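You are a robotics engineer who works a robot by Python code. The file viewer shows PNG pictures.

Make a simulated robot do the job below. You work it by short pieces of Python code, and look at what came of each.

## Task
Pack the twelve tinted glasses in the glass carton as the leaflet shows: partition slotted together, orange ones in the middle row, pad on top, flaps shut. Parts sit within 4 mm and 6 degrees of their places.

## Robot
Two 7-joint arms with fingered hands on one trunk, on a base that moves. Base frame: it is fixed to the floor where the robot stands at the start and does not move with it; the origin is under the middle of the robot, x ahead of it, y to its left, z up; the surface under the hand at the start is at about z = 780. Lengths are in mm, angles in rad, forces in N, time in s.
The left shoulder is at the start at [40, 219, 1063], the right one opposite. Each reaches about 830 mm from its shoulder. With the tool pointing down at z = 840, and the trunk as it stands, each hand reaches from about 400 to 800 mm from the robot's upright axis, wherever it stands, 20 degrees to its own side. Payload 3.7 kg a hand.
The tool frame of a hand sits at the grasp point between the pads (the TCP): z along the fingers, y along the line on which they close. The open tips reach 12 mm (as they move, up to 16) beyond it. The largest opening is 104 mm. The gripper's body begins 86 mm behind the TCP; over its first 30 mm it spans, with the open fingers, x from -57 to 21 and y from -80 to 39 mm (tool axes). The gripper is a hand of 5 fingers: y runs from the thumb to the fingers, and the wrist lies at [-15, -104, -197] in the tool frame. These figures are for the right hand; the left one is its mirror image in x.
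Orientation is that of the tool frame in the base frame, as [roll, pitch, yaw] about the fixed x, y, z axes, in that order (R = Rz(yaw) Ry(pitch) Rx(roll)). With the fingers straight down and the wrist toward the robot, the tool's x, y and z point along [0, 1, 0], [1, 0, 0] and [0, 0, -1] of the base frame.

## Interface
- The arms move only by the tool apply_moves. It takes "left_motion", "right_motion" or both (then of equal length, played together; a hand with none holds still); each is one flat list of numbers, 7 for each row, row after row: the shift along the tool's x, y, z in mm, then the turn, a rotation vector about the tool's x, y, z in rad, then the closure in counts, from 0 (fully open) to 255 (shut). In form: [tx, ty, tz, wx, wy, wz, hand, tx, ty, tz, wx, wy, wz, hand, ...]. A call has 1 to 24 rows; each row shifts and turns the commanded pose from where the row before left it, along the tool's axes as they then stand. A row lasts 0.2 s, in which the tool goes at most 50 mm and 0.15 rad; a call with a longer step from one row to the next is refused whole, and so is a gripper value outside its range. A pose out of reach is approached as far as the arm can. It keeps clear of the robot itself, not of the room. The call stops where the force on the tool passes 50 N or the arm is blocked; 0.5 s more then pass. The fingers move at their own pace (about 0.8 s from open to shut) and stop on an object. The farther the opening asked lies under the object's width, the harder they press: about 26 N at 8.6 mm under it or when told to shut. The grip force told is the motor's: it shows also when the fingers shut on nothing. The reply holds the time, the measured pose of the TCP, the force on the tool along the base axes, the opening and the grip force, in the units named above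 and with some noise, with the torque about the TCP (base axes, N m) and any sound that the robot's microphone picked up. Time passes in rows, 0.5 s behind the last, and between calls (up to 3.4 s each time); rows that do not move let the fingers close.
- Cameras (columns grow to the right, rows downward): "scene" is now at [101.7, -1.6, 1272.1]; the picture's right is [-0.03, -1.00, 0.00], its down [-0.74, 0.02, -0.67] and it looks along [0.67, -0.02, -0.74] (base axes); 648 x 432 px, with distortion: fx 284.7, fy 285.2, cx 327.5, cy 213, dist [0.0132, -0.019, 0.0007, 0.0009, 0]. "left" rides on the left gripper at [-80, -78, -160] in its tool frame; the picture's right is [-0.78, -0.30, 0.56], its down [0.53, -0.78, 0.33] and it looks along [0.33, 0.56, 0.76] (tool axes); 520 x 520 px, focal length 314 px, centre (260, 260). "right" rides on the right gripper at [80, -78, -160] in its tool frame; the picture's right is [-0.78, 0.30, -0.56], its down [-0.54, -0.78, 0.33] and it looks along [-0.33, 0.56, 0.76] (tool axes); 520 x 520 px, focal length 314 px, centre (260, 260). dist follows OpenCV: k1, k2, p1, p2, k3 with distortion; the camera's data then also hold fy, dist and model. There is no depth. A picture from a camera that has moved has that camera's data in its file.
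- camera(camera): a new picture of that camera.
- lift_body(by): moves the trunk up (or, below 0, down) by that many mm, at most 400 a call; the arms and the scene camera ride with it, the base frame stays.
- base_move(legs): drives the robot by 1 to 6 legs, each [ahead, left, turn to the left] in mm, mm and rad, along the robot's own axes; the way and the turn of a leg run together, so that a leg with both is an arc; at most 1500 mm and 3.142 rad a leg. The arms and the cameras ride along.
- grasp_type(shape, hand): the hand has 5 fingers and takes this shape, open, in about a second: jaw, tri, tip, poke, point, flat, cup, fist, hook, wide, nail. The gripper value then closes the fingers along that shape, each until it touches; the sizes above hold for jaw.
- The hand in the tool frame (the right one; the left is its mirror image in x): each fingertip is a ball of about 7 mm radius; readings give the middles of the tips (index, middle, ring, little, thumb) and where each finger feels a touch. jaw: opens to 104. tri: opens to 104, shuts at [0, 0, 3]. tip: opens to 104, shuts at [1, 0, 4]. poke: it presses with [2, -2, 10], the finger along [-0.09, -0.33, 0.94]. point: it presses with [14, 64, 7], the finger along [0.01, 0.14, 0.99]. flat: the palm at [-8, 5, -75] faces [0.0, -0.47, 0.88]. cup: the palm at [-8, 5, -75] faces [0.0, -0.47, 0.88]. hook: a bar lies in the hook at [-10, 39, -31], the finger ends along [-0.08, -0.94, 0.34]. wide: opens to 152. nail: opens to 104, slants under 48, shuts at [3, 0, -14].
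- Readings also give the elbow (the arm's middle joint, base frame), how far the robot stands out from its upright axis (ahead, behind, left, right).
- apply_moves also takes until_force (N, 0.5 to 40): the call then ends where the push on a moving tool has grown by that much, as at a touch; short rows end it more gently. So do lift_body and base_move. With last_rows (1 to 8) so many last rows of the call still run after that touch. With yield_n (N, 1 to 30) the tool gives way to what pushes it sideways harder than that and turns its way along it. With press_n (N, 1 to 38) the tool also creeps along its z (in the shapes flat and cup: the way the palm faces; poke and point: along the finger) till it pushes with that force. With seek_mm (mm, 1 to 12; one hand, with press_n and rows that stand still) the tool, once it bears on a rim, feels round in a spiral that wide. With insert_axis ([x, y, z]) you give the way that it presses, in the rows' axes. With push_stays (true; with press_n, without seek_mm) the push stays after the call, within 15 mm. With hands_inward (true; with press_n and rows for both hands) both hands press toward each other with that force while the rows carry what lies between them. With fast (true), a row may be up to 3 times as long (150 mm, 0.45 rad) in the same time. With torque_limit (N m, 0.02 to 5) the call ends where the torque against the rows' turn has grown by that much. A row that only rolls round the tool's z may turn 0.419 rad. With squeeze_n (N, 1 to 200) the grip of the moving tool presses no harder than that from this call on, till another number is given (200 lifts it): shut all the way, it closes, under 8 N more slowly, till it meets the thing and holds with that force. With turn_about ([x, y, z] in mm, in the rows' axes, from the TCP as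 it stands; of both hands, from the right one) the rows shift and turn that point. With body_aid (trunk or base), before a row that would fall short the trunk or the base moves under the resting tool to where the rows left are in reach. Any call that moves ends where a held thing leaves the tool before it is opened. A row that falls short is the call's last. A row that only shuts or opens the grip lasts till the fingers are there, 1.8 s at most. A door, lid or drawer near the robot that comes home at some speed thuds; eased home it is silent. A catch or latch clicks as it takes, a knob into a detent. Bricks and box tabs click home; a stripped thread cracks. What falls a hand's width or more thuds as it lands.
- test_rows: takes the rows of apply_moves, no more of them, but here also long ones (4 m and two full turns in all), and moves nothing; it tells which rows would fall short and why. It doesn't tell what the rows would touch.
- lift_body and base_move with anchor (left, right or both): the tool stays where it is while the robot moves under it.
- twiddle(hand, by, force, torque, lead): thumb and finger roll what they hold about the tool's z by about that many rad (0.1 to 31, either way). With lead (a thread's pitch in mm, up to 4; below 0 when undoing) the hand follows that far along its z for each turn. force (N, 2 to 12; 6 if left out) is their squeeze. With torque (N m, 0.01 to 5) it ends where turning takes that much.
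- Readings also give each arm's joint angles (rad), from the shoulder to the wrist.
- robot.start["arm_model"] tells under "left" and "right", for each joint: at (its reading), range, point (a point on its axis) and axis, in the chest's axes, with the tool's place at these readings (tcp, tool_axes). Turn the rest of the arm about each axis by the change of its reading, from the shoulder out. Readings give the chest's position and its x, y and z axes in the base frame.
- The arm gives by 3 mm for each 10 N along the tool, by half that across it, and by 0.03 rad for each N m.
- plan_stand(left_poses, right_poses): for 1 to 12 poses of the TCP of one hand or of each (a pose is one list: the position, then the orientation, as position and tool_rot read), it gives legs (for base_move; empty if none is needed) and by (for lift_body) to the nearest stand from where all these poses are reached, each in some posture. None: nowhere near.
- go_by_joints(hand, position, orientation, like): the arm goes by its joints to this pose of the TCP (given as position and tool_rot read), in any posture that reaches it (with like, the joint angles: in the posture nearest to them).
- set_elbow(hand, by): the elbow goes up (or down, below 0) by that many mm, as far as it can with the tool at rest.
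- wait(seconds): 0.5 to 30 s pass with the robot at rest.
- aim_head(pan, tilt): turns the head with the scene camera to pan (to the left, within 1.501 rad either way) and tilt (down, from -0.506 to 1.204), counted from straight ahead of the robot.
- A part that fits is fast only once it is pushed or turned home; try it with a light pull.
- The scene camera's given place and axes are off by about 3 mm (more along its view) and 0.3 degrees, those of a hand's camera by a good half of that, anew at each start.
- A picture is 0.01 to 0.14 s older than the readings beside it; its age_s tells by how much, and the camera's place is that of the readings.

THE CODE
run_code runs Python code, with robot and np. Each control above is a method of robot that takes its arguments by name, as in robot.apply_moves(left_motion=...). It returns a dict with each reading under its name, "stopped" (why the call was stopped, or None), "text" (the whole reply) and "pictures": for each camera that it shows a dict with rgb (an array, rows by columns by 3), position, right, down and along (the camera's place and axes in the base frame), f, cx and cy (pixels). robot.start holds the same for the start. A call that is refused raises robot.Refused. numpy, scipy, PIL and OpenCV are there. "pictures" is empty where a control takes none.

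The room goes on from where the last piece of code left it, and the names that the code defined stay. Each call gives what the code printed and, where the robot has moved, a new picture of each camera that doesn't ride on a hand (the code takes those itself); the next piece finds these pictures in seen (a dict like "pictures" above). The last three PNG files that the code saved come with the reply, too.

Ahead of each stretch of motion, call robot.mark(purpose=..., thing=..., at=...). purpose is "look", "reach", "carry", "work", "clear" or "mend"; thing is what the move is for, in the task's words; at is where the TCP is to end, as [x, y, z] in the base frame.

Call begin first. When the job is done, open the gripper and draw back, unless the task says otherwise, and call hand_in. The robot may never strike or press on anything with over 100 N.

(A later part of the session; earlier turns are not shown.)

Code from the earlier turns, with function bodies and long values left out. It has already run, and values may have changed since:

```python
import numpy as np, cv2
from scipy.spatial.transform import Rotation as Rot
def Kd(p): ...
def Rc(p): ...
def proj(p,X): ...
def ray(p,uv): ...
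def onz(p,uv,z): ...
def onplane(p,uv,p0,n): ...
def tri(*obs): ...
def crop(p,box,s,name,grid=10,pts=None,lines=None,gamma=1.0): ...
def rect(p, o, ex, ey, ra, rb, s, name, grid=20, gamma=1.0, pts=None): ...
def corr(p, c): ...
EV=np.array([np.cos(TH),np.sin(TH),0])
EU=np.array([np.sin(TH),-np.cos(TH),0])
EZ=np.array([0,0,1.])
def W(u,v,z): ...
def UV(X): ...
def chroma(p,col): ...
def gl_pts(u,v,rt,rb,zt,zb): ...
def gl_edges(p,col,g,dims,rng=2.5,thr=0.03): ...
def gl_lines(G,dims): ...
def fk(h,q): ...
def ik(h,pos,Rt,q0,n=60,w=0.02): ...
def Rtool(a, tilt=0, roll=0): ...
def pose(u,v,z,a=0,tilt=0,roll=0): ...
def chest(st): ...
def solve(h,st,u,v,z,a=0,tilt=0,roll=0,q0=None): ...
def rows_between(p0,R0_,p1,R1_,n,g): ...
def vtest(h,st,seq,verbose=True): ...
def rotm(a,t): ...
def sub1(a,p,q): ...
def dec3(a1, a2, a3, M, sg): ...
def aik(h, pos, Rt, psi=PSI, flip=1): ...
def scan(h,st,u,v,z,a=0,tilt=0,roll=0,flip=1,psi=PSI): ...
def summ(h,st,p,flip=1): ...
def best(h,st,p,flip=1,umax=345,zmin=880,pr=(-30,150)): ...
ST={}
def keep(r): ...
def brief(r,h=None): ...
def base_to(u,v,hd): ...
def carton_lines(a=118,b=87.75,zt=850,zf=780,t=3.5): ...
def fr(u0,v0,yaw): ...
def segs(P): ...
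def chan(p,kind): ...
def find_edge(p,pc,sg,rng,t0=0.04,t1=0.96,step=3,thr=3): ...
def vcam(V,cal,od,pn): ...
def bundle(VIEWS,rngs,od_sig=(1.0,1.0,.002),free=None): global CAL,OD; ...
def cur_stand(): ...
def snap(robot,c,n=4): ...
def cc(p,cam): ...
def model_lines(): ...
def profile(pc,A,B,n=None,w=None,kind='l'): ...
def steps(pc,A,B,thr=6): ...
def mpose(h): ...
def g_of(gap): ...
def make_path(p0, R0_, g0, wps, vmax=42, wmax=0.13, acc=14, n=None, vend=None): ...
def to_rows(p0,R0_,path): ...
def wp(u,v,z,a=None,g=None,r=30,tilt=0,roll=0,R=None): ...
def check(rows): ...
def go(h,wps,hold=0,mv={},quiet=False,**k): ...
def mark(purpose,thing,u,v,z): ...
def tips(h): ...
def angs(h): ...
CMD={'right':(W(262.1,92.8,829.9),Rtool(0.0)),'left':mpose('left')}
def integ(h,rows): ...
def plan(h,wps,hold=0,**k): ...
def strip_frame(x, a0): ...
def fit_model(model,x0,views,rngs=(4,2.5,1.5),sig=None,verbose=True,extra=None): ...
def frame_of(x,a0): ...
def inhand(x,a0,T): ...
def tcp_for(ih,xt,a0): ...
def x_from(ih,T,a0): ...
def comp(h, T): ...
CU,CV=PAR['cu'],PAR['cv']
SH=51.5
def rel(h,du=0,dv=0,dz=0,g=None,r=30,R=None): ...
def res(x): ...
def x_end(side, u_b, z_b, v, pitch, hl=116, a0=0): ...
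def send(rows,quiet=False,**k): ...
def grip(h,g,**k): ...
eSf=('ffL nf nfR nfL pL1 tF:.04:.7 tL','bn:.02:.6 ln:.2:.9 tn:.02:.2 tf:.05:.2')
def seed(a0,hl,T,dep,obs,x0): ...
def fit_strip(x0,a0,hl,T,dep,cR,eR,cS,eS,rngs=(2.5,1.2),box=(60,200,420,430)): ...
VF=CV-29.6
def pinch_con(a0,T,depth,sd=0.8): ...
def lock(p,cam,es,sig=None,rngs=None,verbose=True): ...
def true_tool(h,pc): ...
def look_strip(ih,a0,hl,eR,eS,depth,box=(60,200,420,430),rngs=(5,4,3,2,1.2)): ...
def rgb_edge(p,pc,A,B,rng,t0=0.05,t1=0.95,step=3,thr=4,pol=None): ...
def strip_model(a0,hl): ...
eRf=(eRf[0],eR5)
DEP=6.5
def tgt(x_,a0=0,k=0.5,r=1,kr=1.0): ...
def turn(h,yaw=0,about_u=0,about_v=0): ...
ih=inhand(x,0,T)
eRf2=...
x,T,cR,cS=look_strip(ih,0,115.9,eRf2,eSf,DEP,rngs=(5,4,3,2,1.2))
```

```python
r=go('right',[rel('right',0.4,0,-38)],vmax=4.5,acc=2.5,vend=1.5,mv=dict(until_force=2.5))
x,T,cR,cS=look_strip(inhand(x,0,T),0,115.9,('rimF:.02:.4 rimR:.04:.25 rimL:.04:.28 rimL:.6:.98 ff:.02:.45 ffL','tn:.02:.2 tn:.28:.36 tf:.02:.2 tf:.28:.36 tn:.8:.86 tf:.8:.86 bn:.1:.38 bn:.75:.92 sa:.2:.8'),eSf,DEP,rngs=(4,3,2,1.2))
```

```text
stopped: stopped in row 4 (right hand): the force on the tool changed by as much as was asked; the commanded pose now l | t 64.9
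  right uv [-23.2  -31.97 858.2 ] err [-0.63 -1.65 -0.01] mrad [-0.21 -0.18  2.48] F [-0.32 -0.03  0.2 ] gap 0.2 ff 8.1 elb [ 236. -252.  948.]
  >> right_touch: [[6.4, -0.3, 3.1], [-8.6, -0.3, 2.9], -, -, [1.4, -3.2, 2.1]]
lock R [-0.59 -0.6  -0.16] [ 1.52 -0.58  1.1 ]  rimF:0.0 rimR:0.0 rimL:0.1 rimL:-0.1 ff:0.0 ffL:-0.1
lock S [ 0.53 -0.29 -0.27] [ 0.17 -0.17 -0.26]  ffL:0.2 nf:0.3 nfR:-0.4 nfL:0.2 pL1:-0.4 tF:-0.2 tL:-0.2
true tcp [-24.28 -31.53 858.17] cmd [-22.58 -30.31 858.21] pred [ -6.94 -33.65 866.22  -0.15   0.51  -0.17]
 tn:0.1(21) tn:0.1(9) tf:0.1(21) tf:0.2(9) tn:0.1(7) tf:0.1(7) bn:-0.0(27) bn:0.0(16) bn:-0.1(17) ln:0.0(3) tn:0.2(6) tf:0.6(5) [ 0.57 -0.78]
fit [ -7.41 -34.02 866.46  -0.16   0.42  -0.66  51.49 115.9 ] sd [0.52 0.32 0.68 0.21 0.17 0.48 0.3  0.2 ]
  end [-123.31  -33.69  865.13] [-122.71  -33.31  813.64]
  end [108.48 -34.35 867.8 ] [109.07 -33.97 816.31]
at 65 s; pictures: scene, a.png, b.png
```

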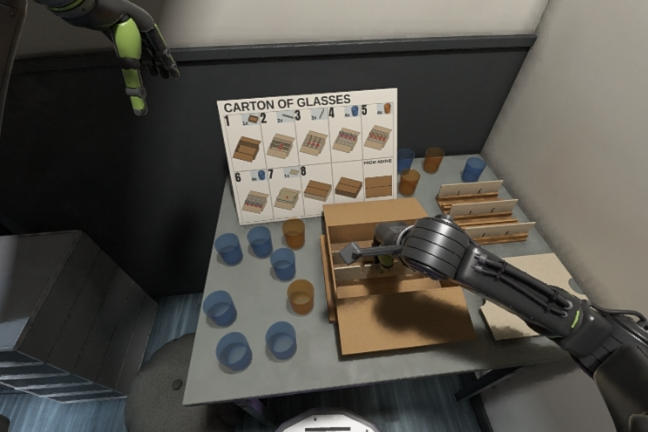

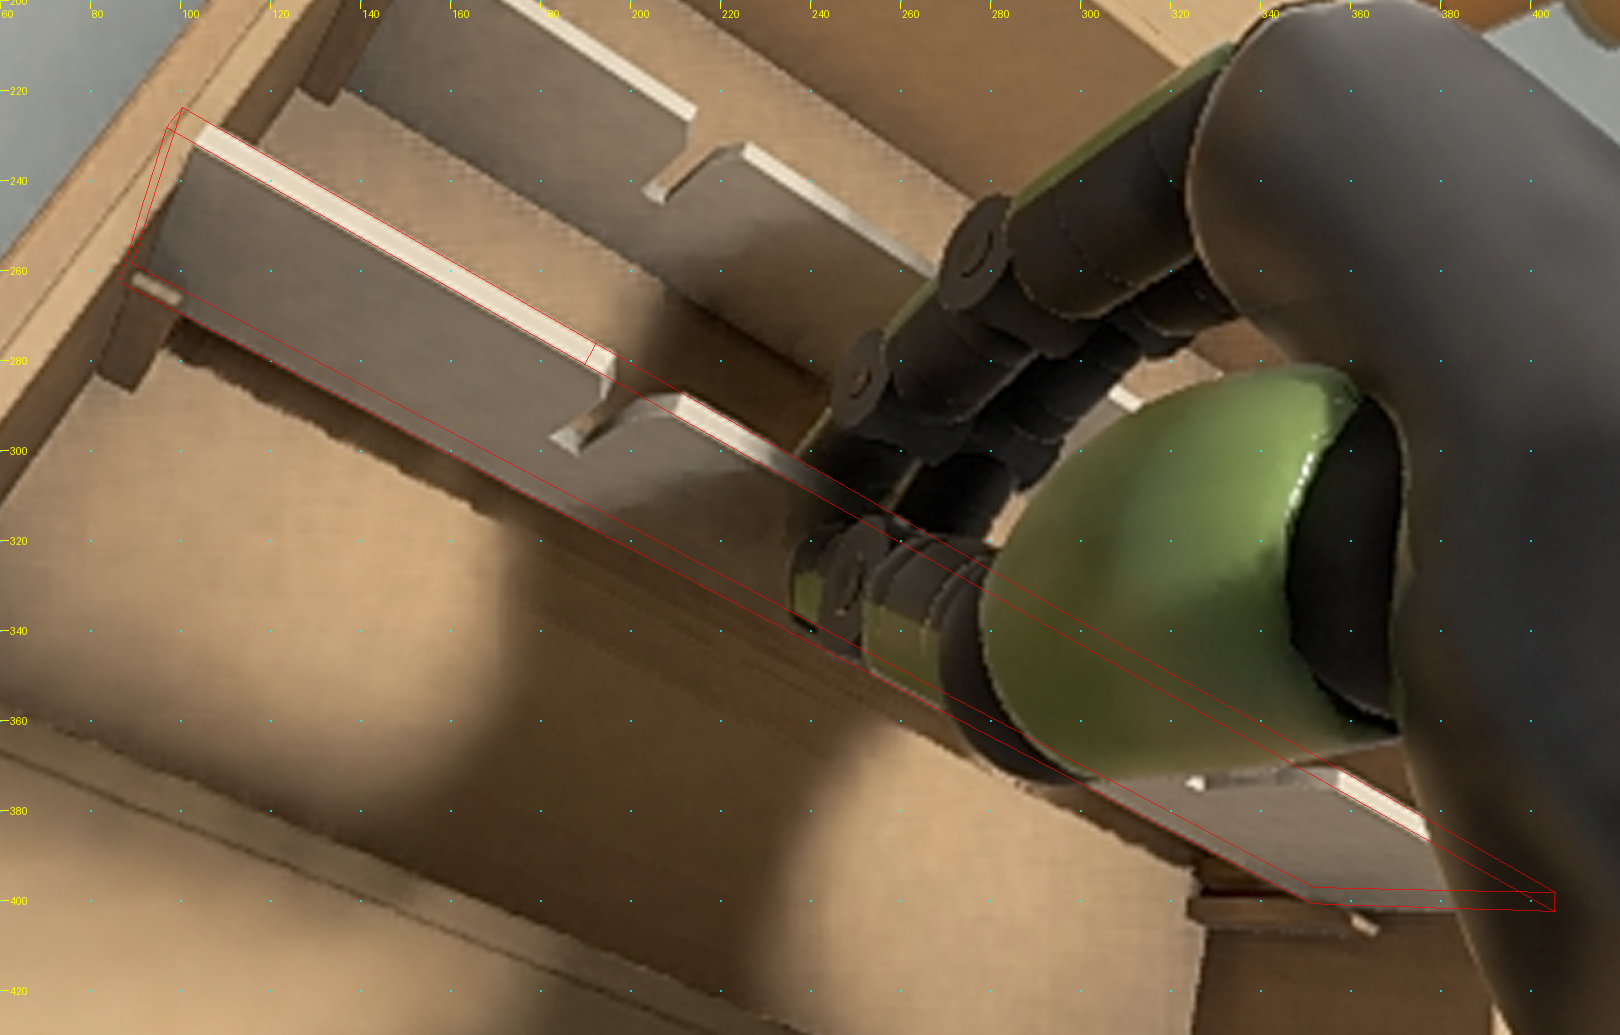

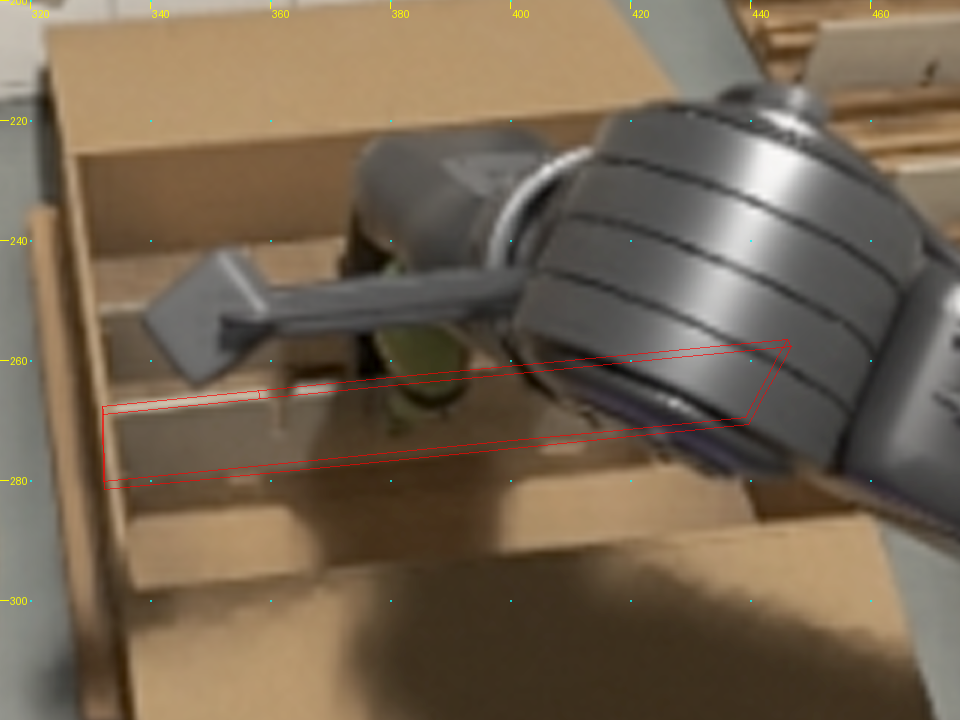

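```python
r=go('right',[rel('right',1.0,0,-1,r=0.5),rel('right',1.2,0,-34)],vmax=4,acc=1.5,vend=1.5,mv=dict(until_force=4))
x,T,cR,cS=look_strip(inhand(x,0,T),0,115.9,('rimF:.02:.4 rimR:.04:.25 rimL:.04:.28 rimL:.6:.98 ff:.02:.45 ffL','tn:.02:.2 tn:.28:.36 tf:.02:.2 tf:.28:.36 tn:.8:.86 tf:.8:.86 bn:.1:.38 bn:.75:.92 sa:.2:.8'),eSf,DEP,rngs=(6,3,2,1.2))
```

```text
stopped: stopped in row 11 (right hand): the force on the tool changed by as much as was asked; the commanded pose now  | t 67.8
  right uv [-21.18 -30.4  827.7 ] err [ 0.22 -0.08  0.  ] mrad [-0.21 -0.18  2.48] F [ 0.25 -0.26  1.7 ] gap 0.2 ff 8.7 elb [ 240. -265.  939.]
  >> right_touch: [[7.2, -0.8, 3.0], [-9.1, -0.1, 2.4], -, -, [1.8, -3.4, 3.2]]
lock R [-0.45  0.18  0.32] [ 1.97 -0.65  1.42]  rimF:-0.0 rimR:-0.0 rimL:0.0 rimL:-0.2 ff:-0.0 ffL:-0.1
lock S [ 0.62 -0.17 -0.45] [ 0.09  0.06 -0.11]  ffL:0.1 nf:0.0 nfR:-0.4 nfL:0.2 pL1:-0.4 tF:-0.0 tL:-0.2
true tcp [-21.64 -30.21 827.13] cmd [-21.4  -30.31 827.7 ] pred [ -4.77 -32.7  835.42  -0.16   0.44  -0.64]
 tn:0.1(20) tn:0.1(9) tf:0.0(20) tf:0.2(9) tn:0.1(6) tf:0.2(6) bn:-0.0(27) bn:0.1(14) sa:0.0(3) bn:-0.1(9) ln:0.3(2) tn:-0.0(6) tf:0.5(3) [ 0.69 -1.1 ]
fit [ -3.39 -32.88 834.9    0.23   0.48   0.58  51.49 115.95] sd [0.17 0.33 0.7  0.19 0.17 0.41 0.3  0.19]
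  end [-119.33  -33.36  836.08] [-119.85  -32.93  784.6 ]
  end [112.55 -32.41 833.72] [112.02 -31.98 782.24]
at 68 s; pictures: scene, a.png, b.png
```

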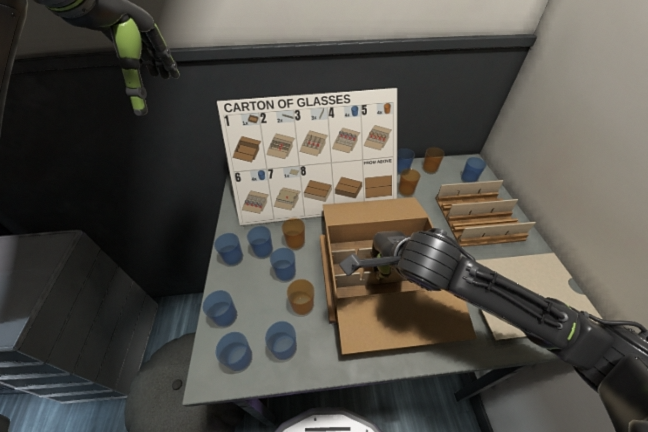

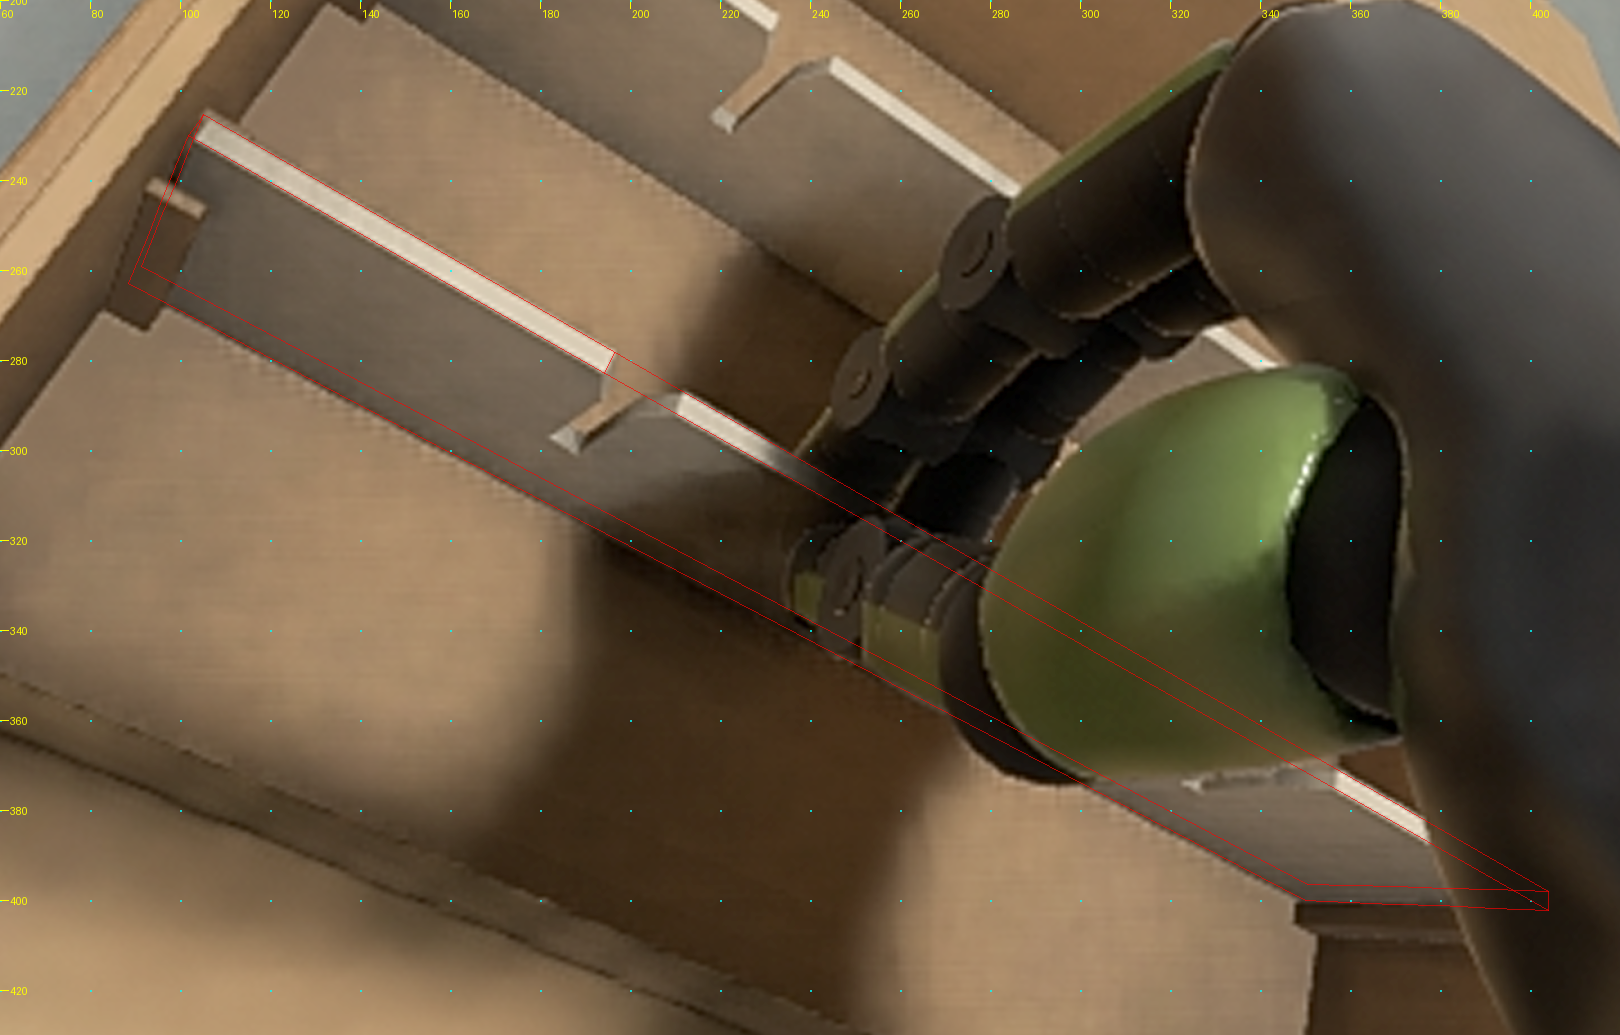

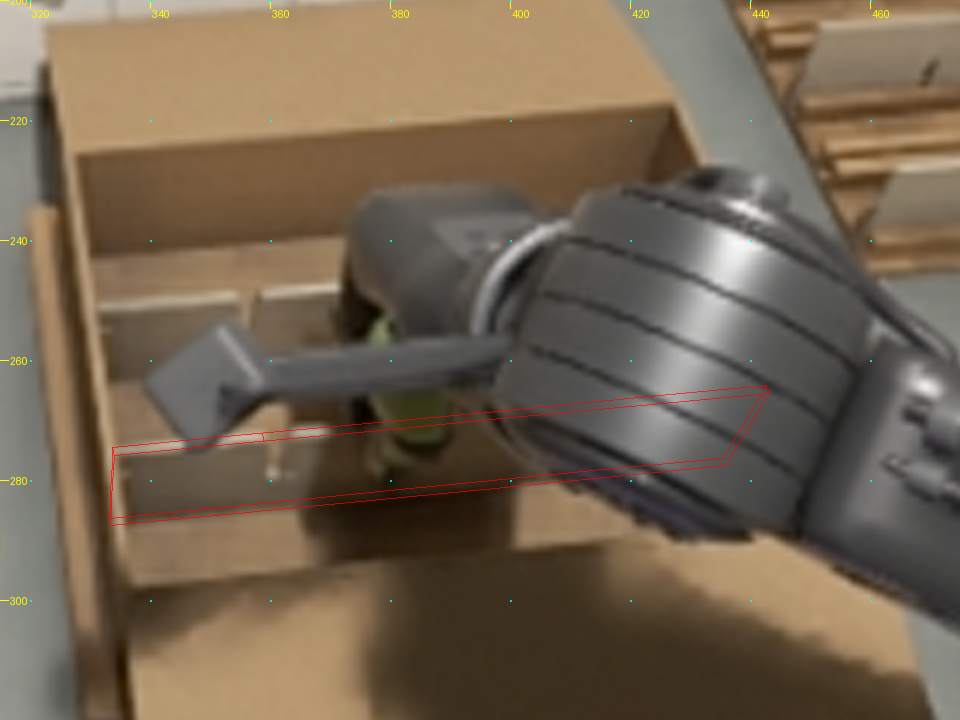

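```python
mark('clear','long partition strip',-21,-30,885)
r=grip('right',g_of(14),quiet=True); print(r['right_finger_gap'],r.get('right_touch'),ST['right_fingertips'])
mark('reach','short partition strip',282,54.5,832)
r=go('right',[rel('right',0,0,60,r=25),wp(255,45,893,0,r=50),wp(282.5,54.8,851)],vend=9)
print(ST['right_fingertips'],ST['stands out'])
R6=snap(robot,'right',3); S6=snap(robot,'scene',3)
crop(cc(R6,'R'),(0,100,400,500),3.5,'a.png',lines=model_lines(),gamma=0.8,grid=20)
crop(cc(S6,'S'),(315,160,555,320),7,'b.png',gamma=0.7,lines=model_lines())
```

```text
13.1 None [[8.1, 13.8, 3.4], [-9.2, 14.7, 3.4], [-25.3, -7.2, -58.8], [-36.5, -7.0, -64.7], [-0.1, -15.2, 3.1]]
stopped:  | t 72.9
  right uv [281.6   54.06 849.4 ] err [-0.9  -0.74 -1.6 ] mrad [-3.59  1.   -1.41] F [ 0.17 -0.56  0.4 ] gap 13.1 ff 0.0 elb [ 338. -340. 1035.]
[[8.1, 13.8, 3.4], [-9.2, 14.7, 3.4], [-25.4, -7.9, -54.7], [-36.2, -8.5, -62.1], [-0.1, -15.2, 3.1]] [612.0, 351.0, 486.0, 572.0]
at 73 s; pictures: scene, a.png, b.png
```

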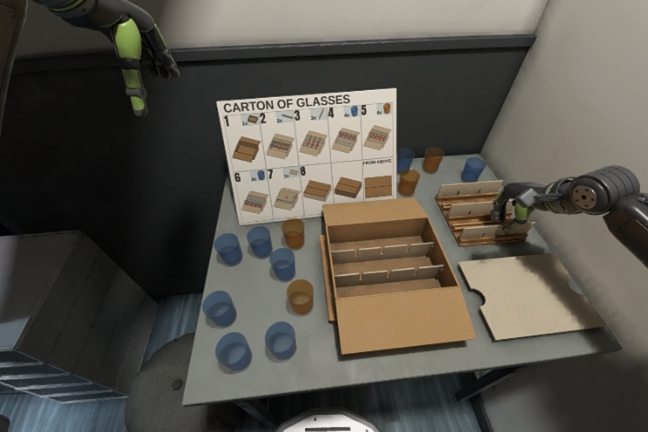

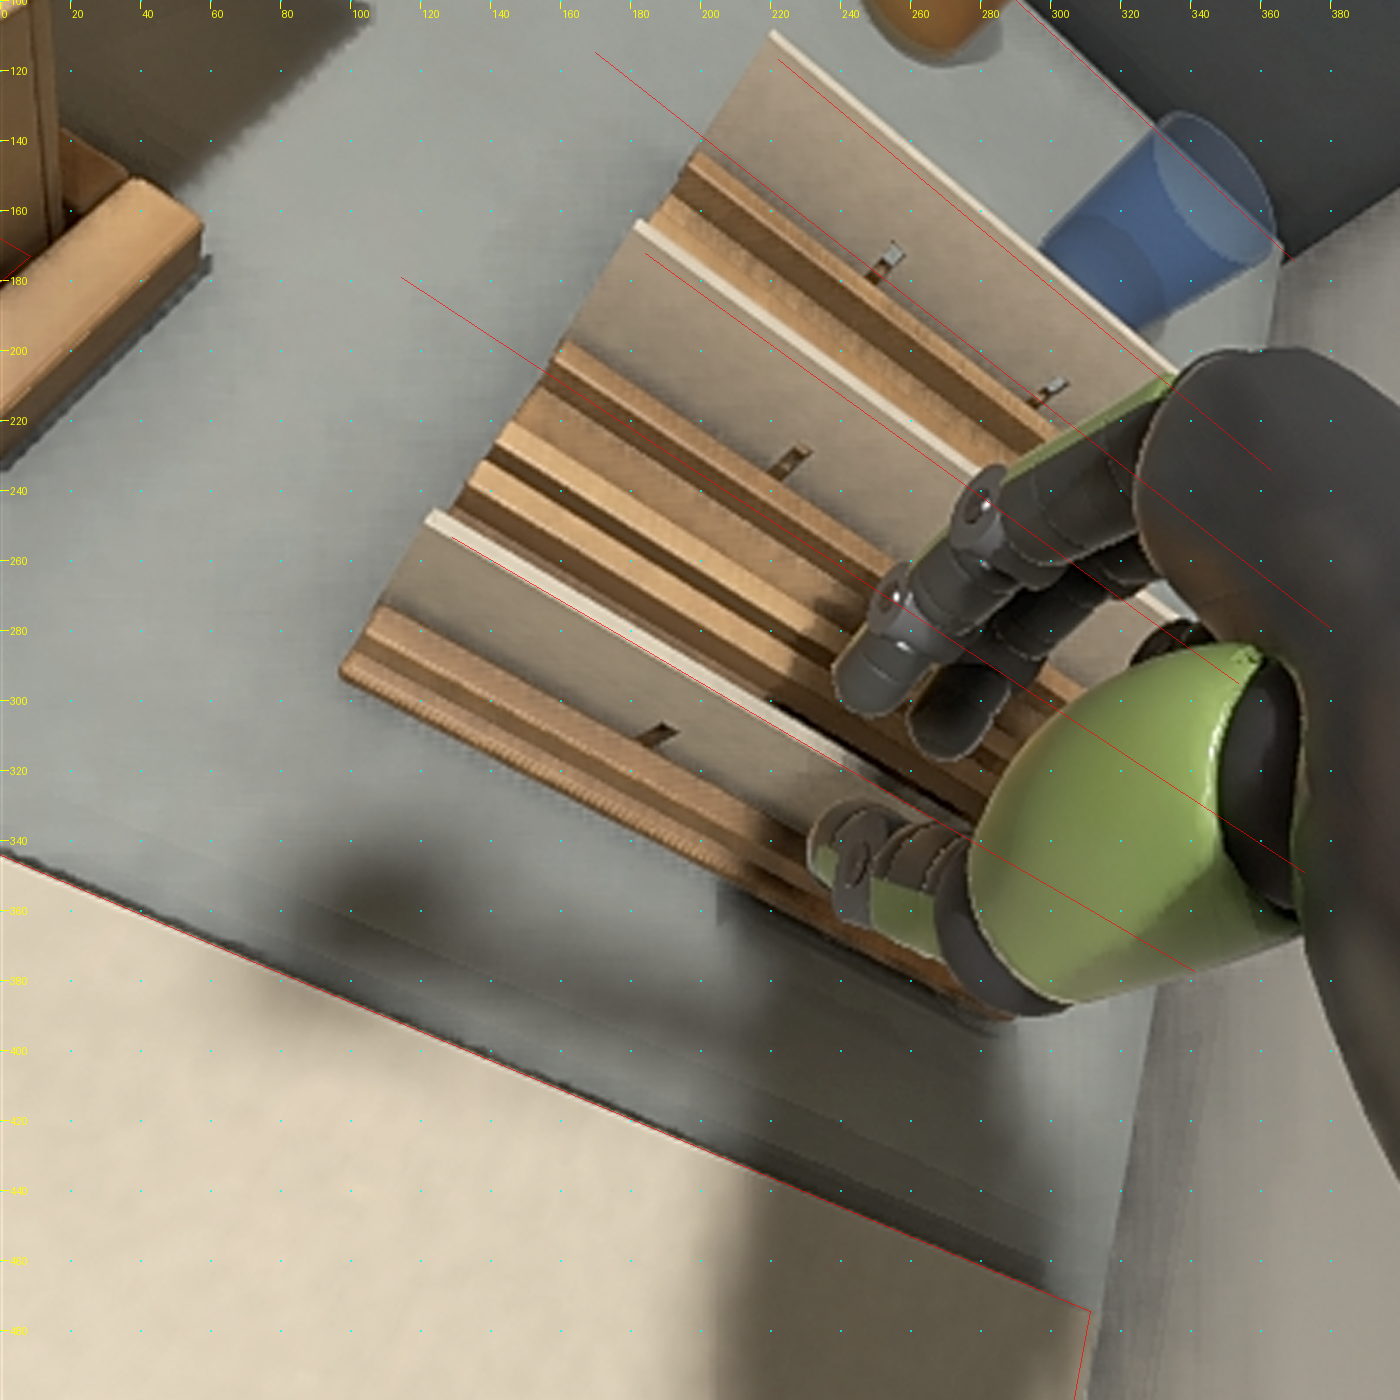

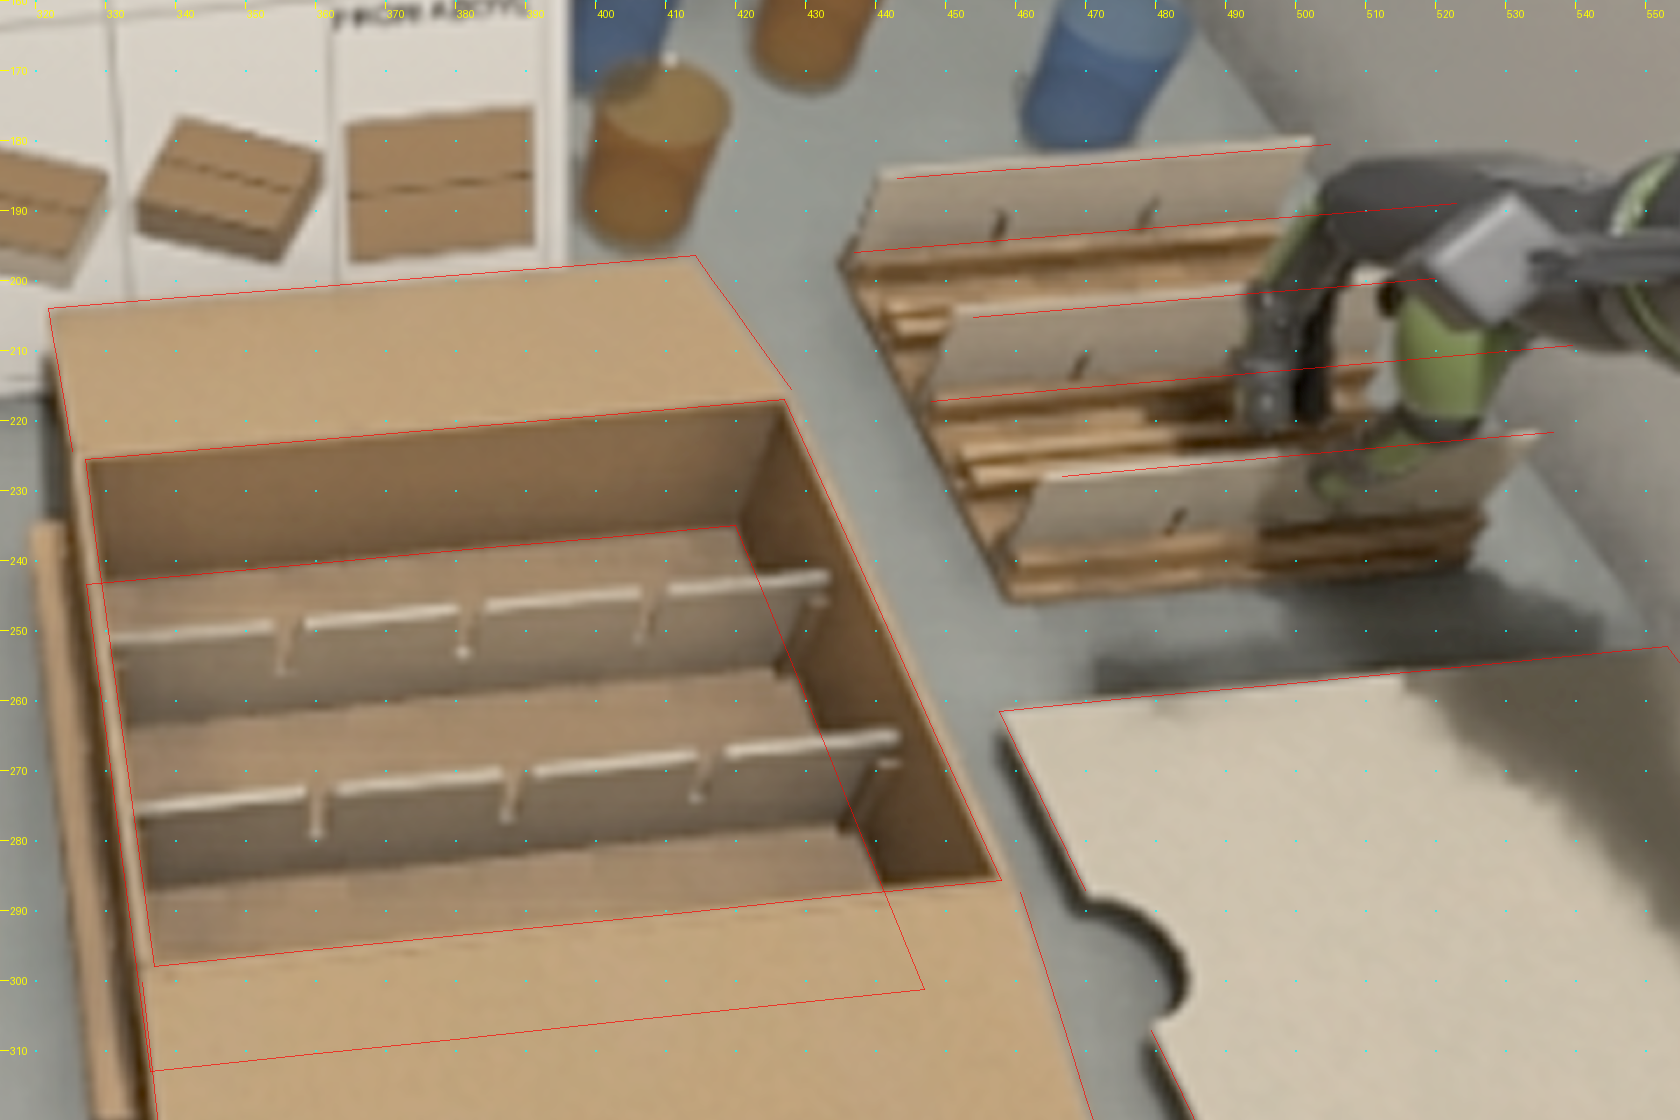

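```python
r=go('right',[rel('right',0,0.2,-19.5)],vmax=9,acc=6,mv=dict(until_force=5))
assert not r['stopped']
r=grip('right',255,squeeze_n=8); print(ST['right_fingertips'])
Tp=mpose('right'); HS=86.5
ih=inhand([282.2,55,838.2,0,-1,0],0,Tp); DEP=838.2-Tp[0][2]; print(DEP)
US=CU-59.3
Tt=tcp_for(ih,[US,CV,862+SH,-12,0,0],90); u_,v_,z_=UV(Tt[0]); print(u_,v_,z_)
mark('carry','short partition strip',US,CV,828)
r=go('right',[rel('right',0,0,82,r=25),dict(p=W(u_+60,v_+10,922),R=Tt[1],r=60),dict(p=Tt[0])],hold=2,vend=8)
Rr=snap(robot,'right',3); Ss=snap(robot,'scene',3); T=mpose('right'); x0=x_from(ih,T,90); D=strip_model(90,HS)(np.r_[x0,SH,HS])
crop(cc(Rr,'R'),(0,60,440,520),3.3,'a.png',lines=model_lines()[:14]+[v[:2] for v in D.values()],gamma=0.8,grid=20)
crop(cc(Ss,'S'),(305,180,495,340),8,'b.png',lines=[v[:2] for v in D.values()],gamma=0.8,grid=10)
```

```text
stopped:  | t 74.2
  right uv [281.81  55.34 831.2 ] err [-0.69  0.34 -0.3 ] mrad [-4.59  1.   -1.41] F [-0.5  -0.81  0.  ] gap 13.1 ff 0.0 elb [ 331. -342. 1027.]
stopped:  | t 75.5
  right uv [281.63  55.49 831.4 ] err [-0.87  0.49 -0.1 ] mrad [-3.59  1.   -1.41] F [ 0.44 -0.31  0.5 ] gap 0.2 ff 8.0 elb [ 331. -342. 1027.]
  >> left_mean force: [-0.21, 0.15, 0.2] | right_mean force: [0.01, -0.02, 0.0] | right_touch: [[7.8, 0.8, 3.7], [-8.6, 0.8, 3.5], -, -, [0.1, -1.9, 2.6]]
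[[9.2, 5.8, 4.1], [-8.4, 5.8, 3.6], [-25.3, -6.9, -58.8], [-35.6, -7.4, -65.2], [-0.4, -7.1, 2.9]]
6.800000000000068
-63.64358959523788 -4.1939583612076 906.7095312258775
stopped:  | t 80.3
  right uv [-65.82  -3.84 906.4 ] err [-2.17  0.35 -0.31] mrad [-0.24 -1.25  4.81] F [-0.1   0.85  0.5 ] gap 0.2 ff 7.9 elb [ 235. -202.  989.]
  >> left_mean force: [0.06, -0.15, 0.17] | right_mean force: [-0.2, 0.15, -0.14] | right_touch: [[8.3, 0.6, 3.6], [-8.9, 0.6, 3.7], -, -, [0.9, -1.8, 3.1]]
at 80 s; pictures: scene, a.png, b.png
```

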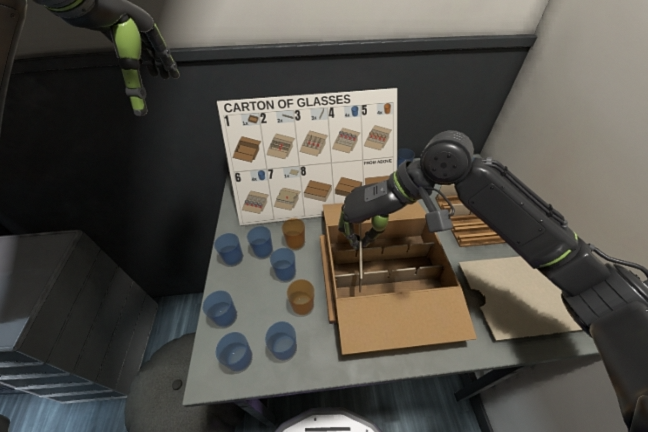

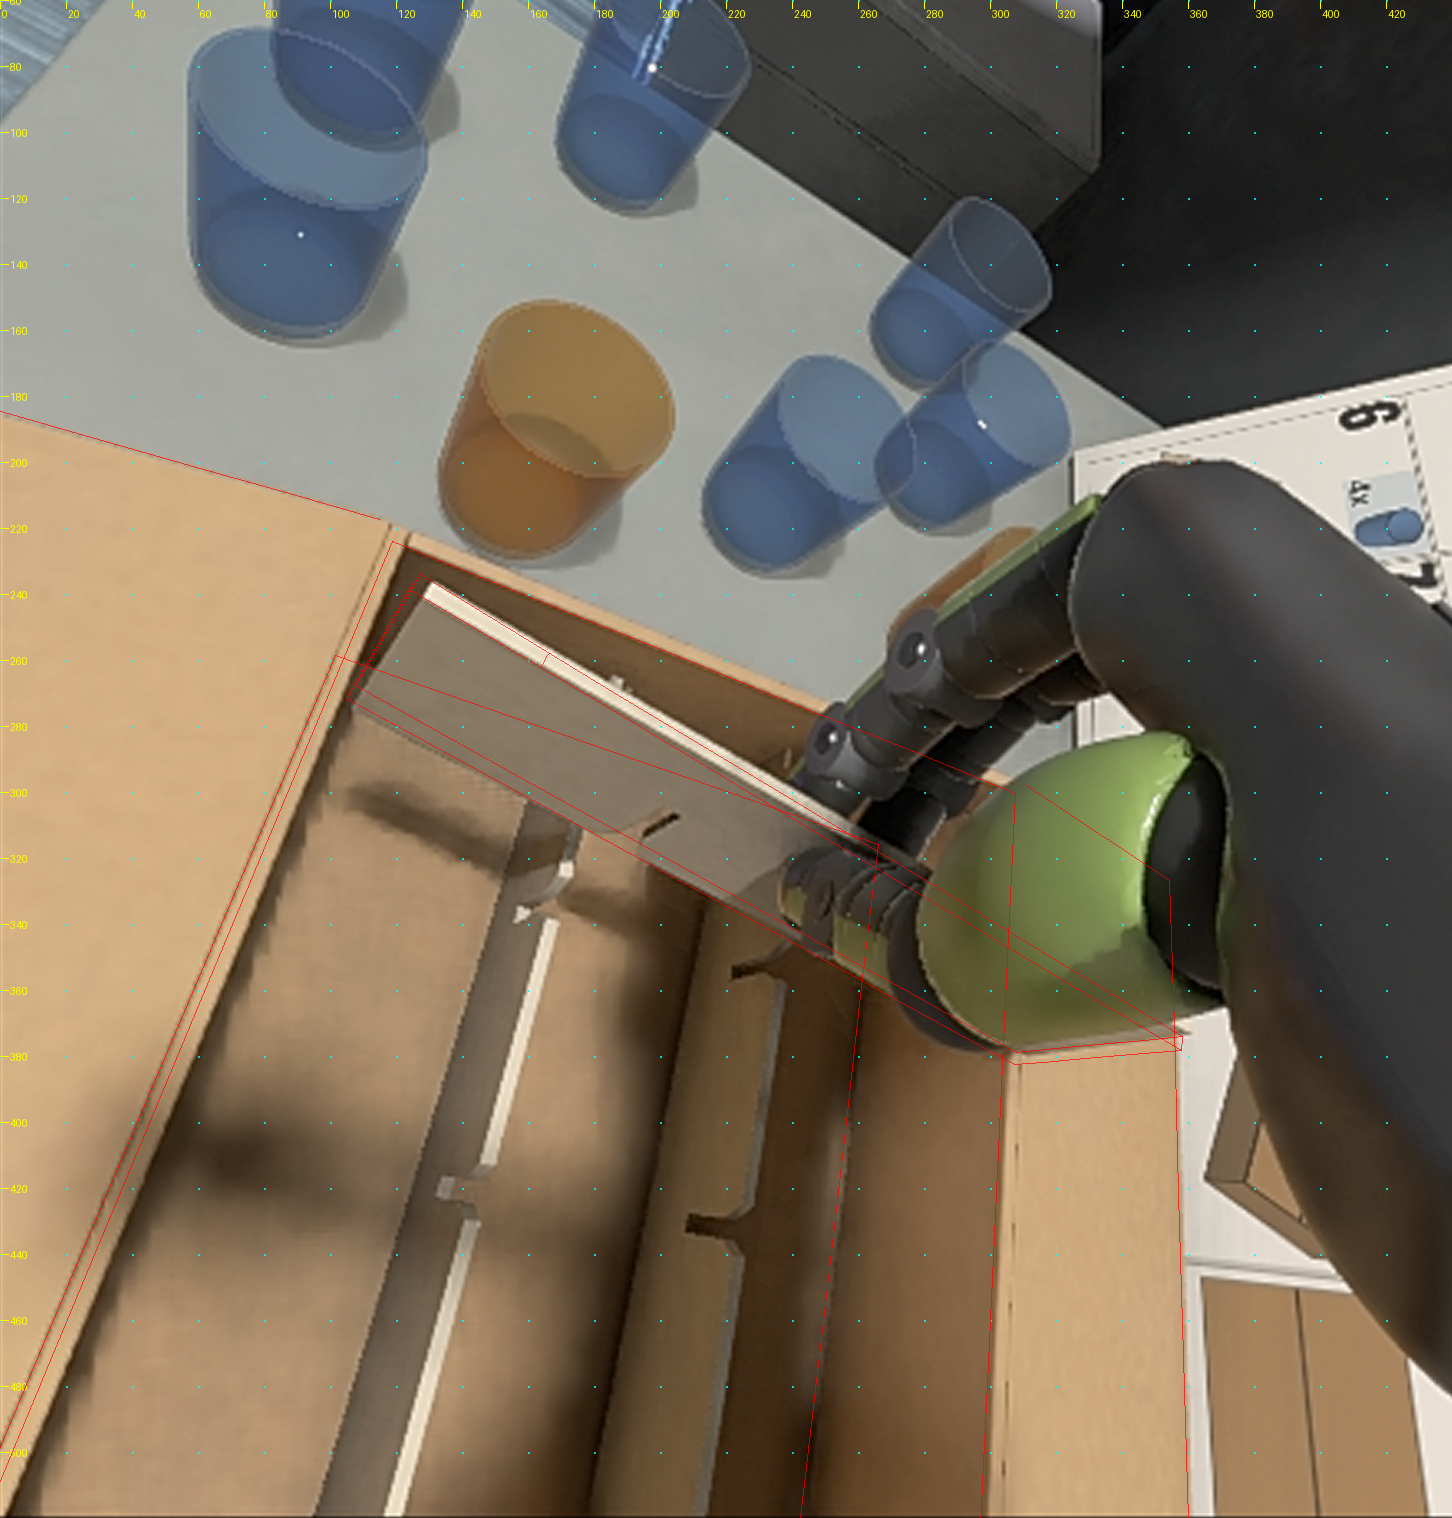

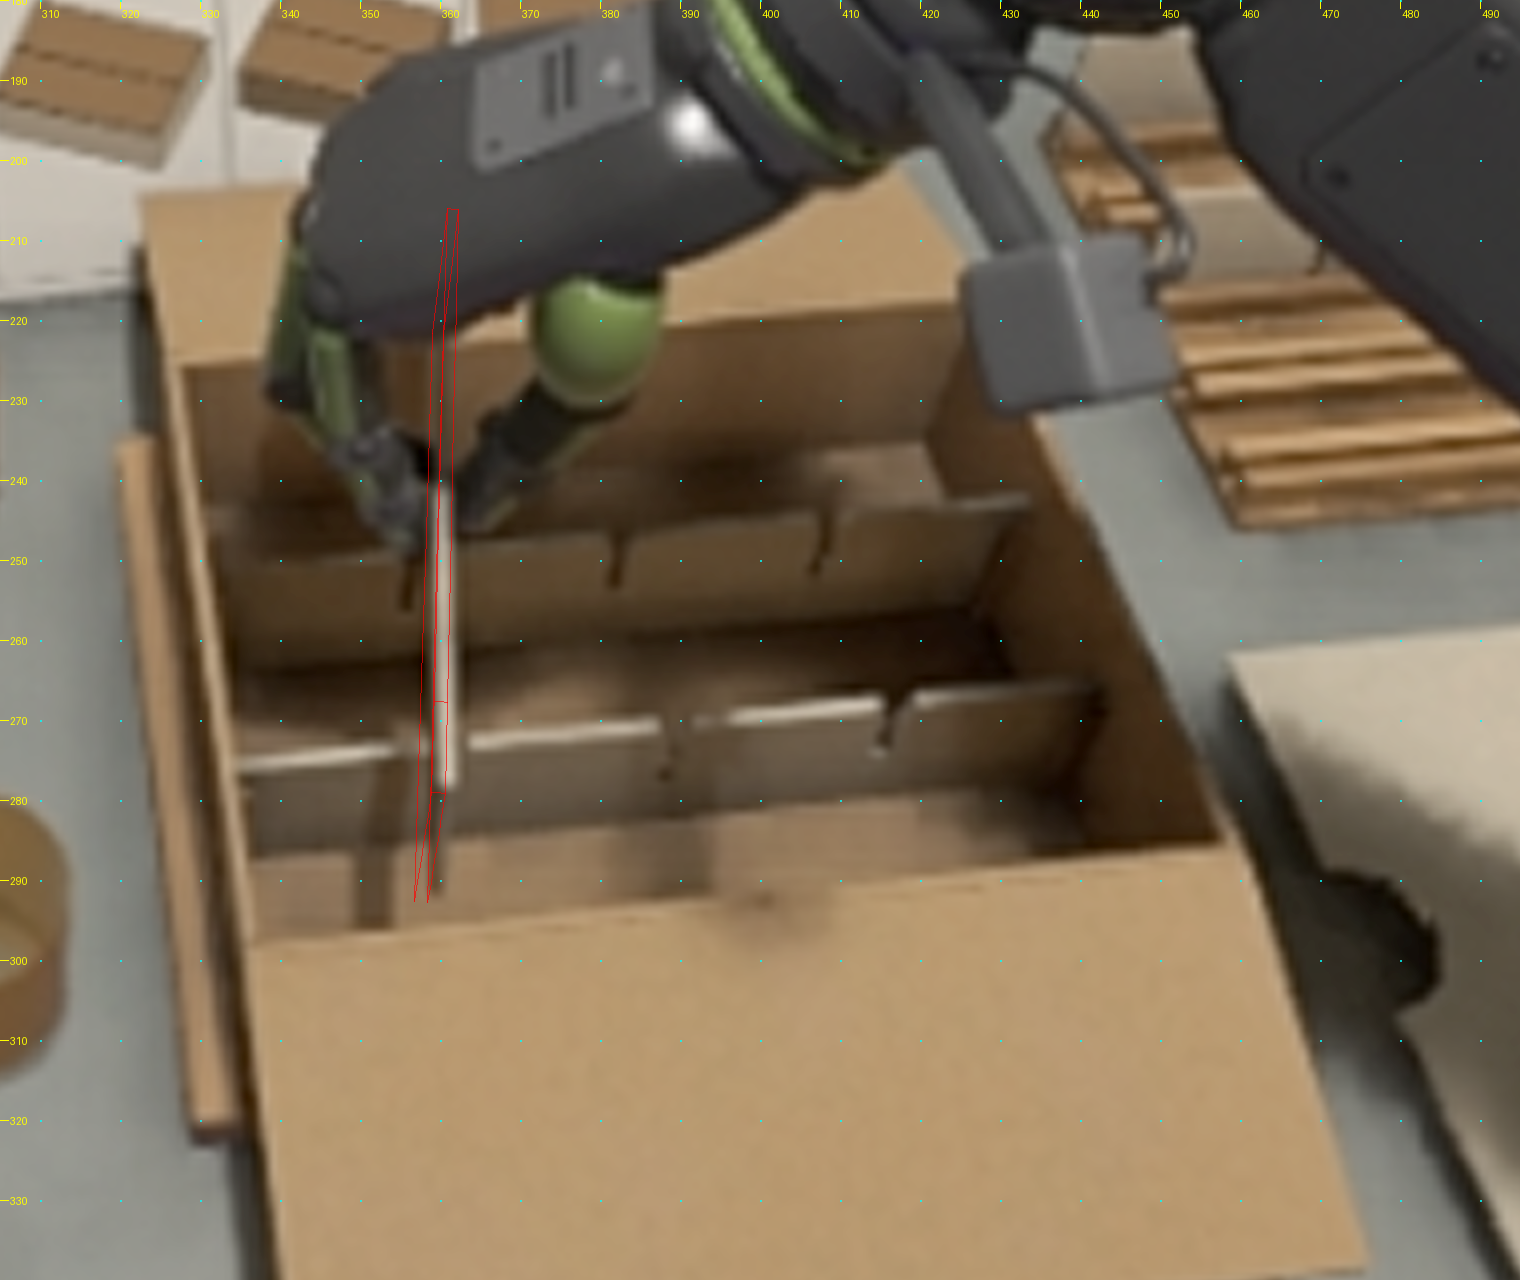

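```python
import inspect
Rr=snap(robot,'right',3); Ss=snap(robot,'scene',3)
from PIL import Image
Image.fromarray(Rr['rgb']).resize((1040,1040),Image.LANCZOS).save('a.png')
Image.fromarray(Ss['rgb']).resize((1296,864),Image.LANCZOS).save('b.png')
```

```text
at 80 s; pictures: a.png, b.png
```

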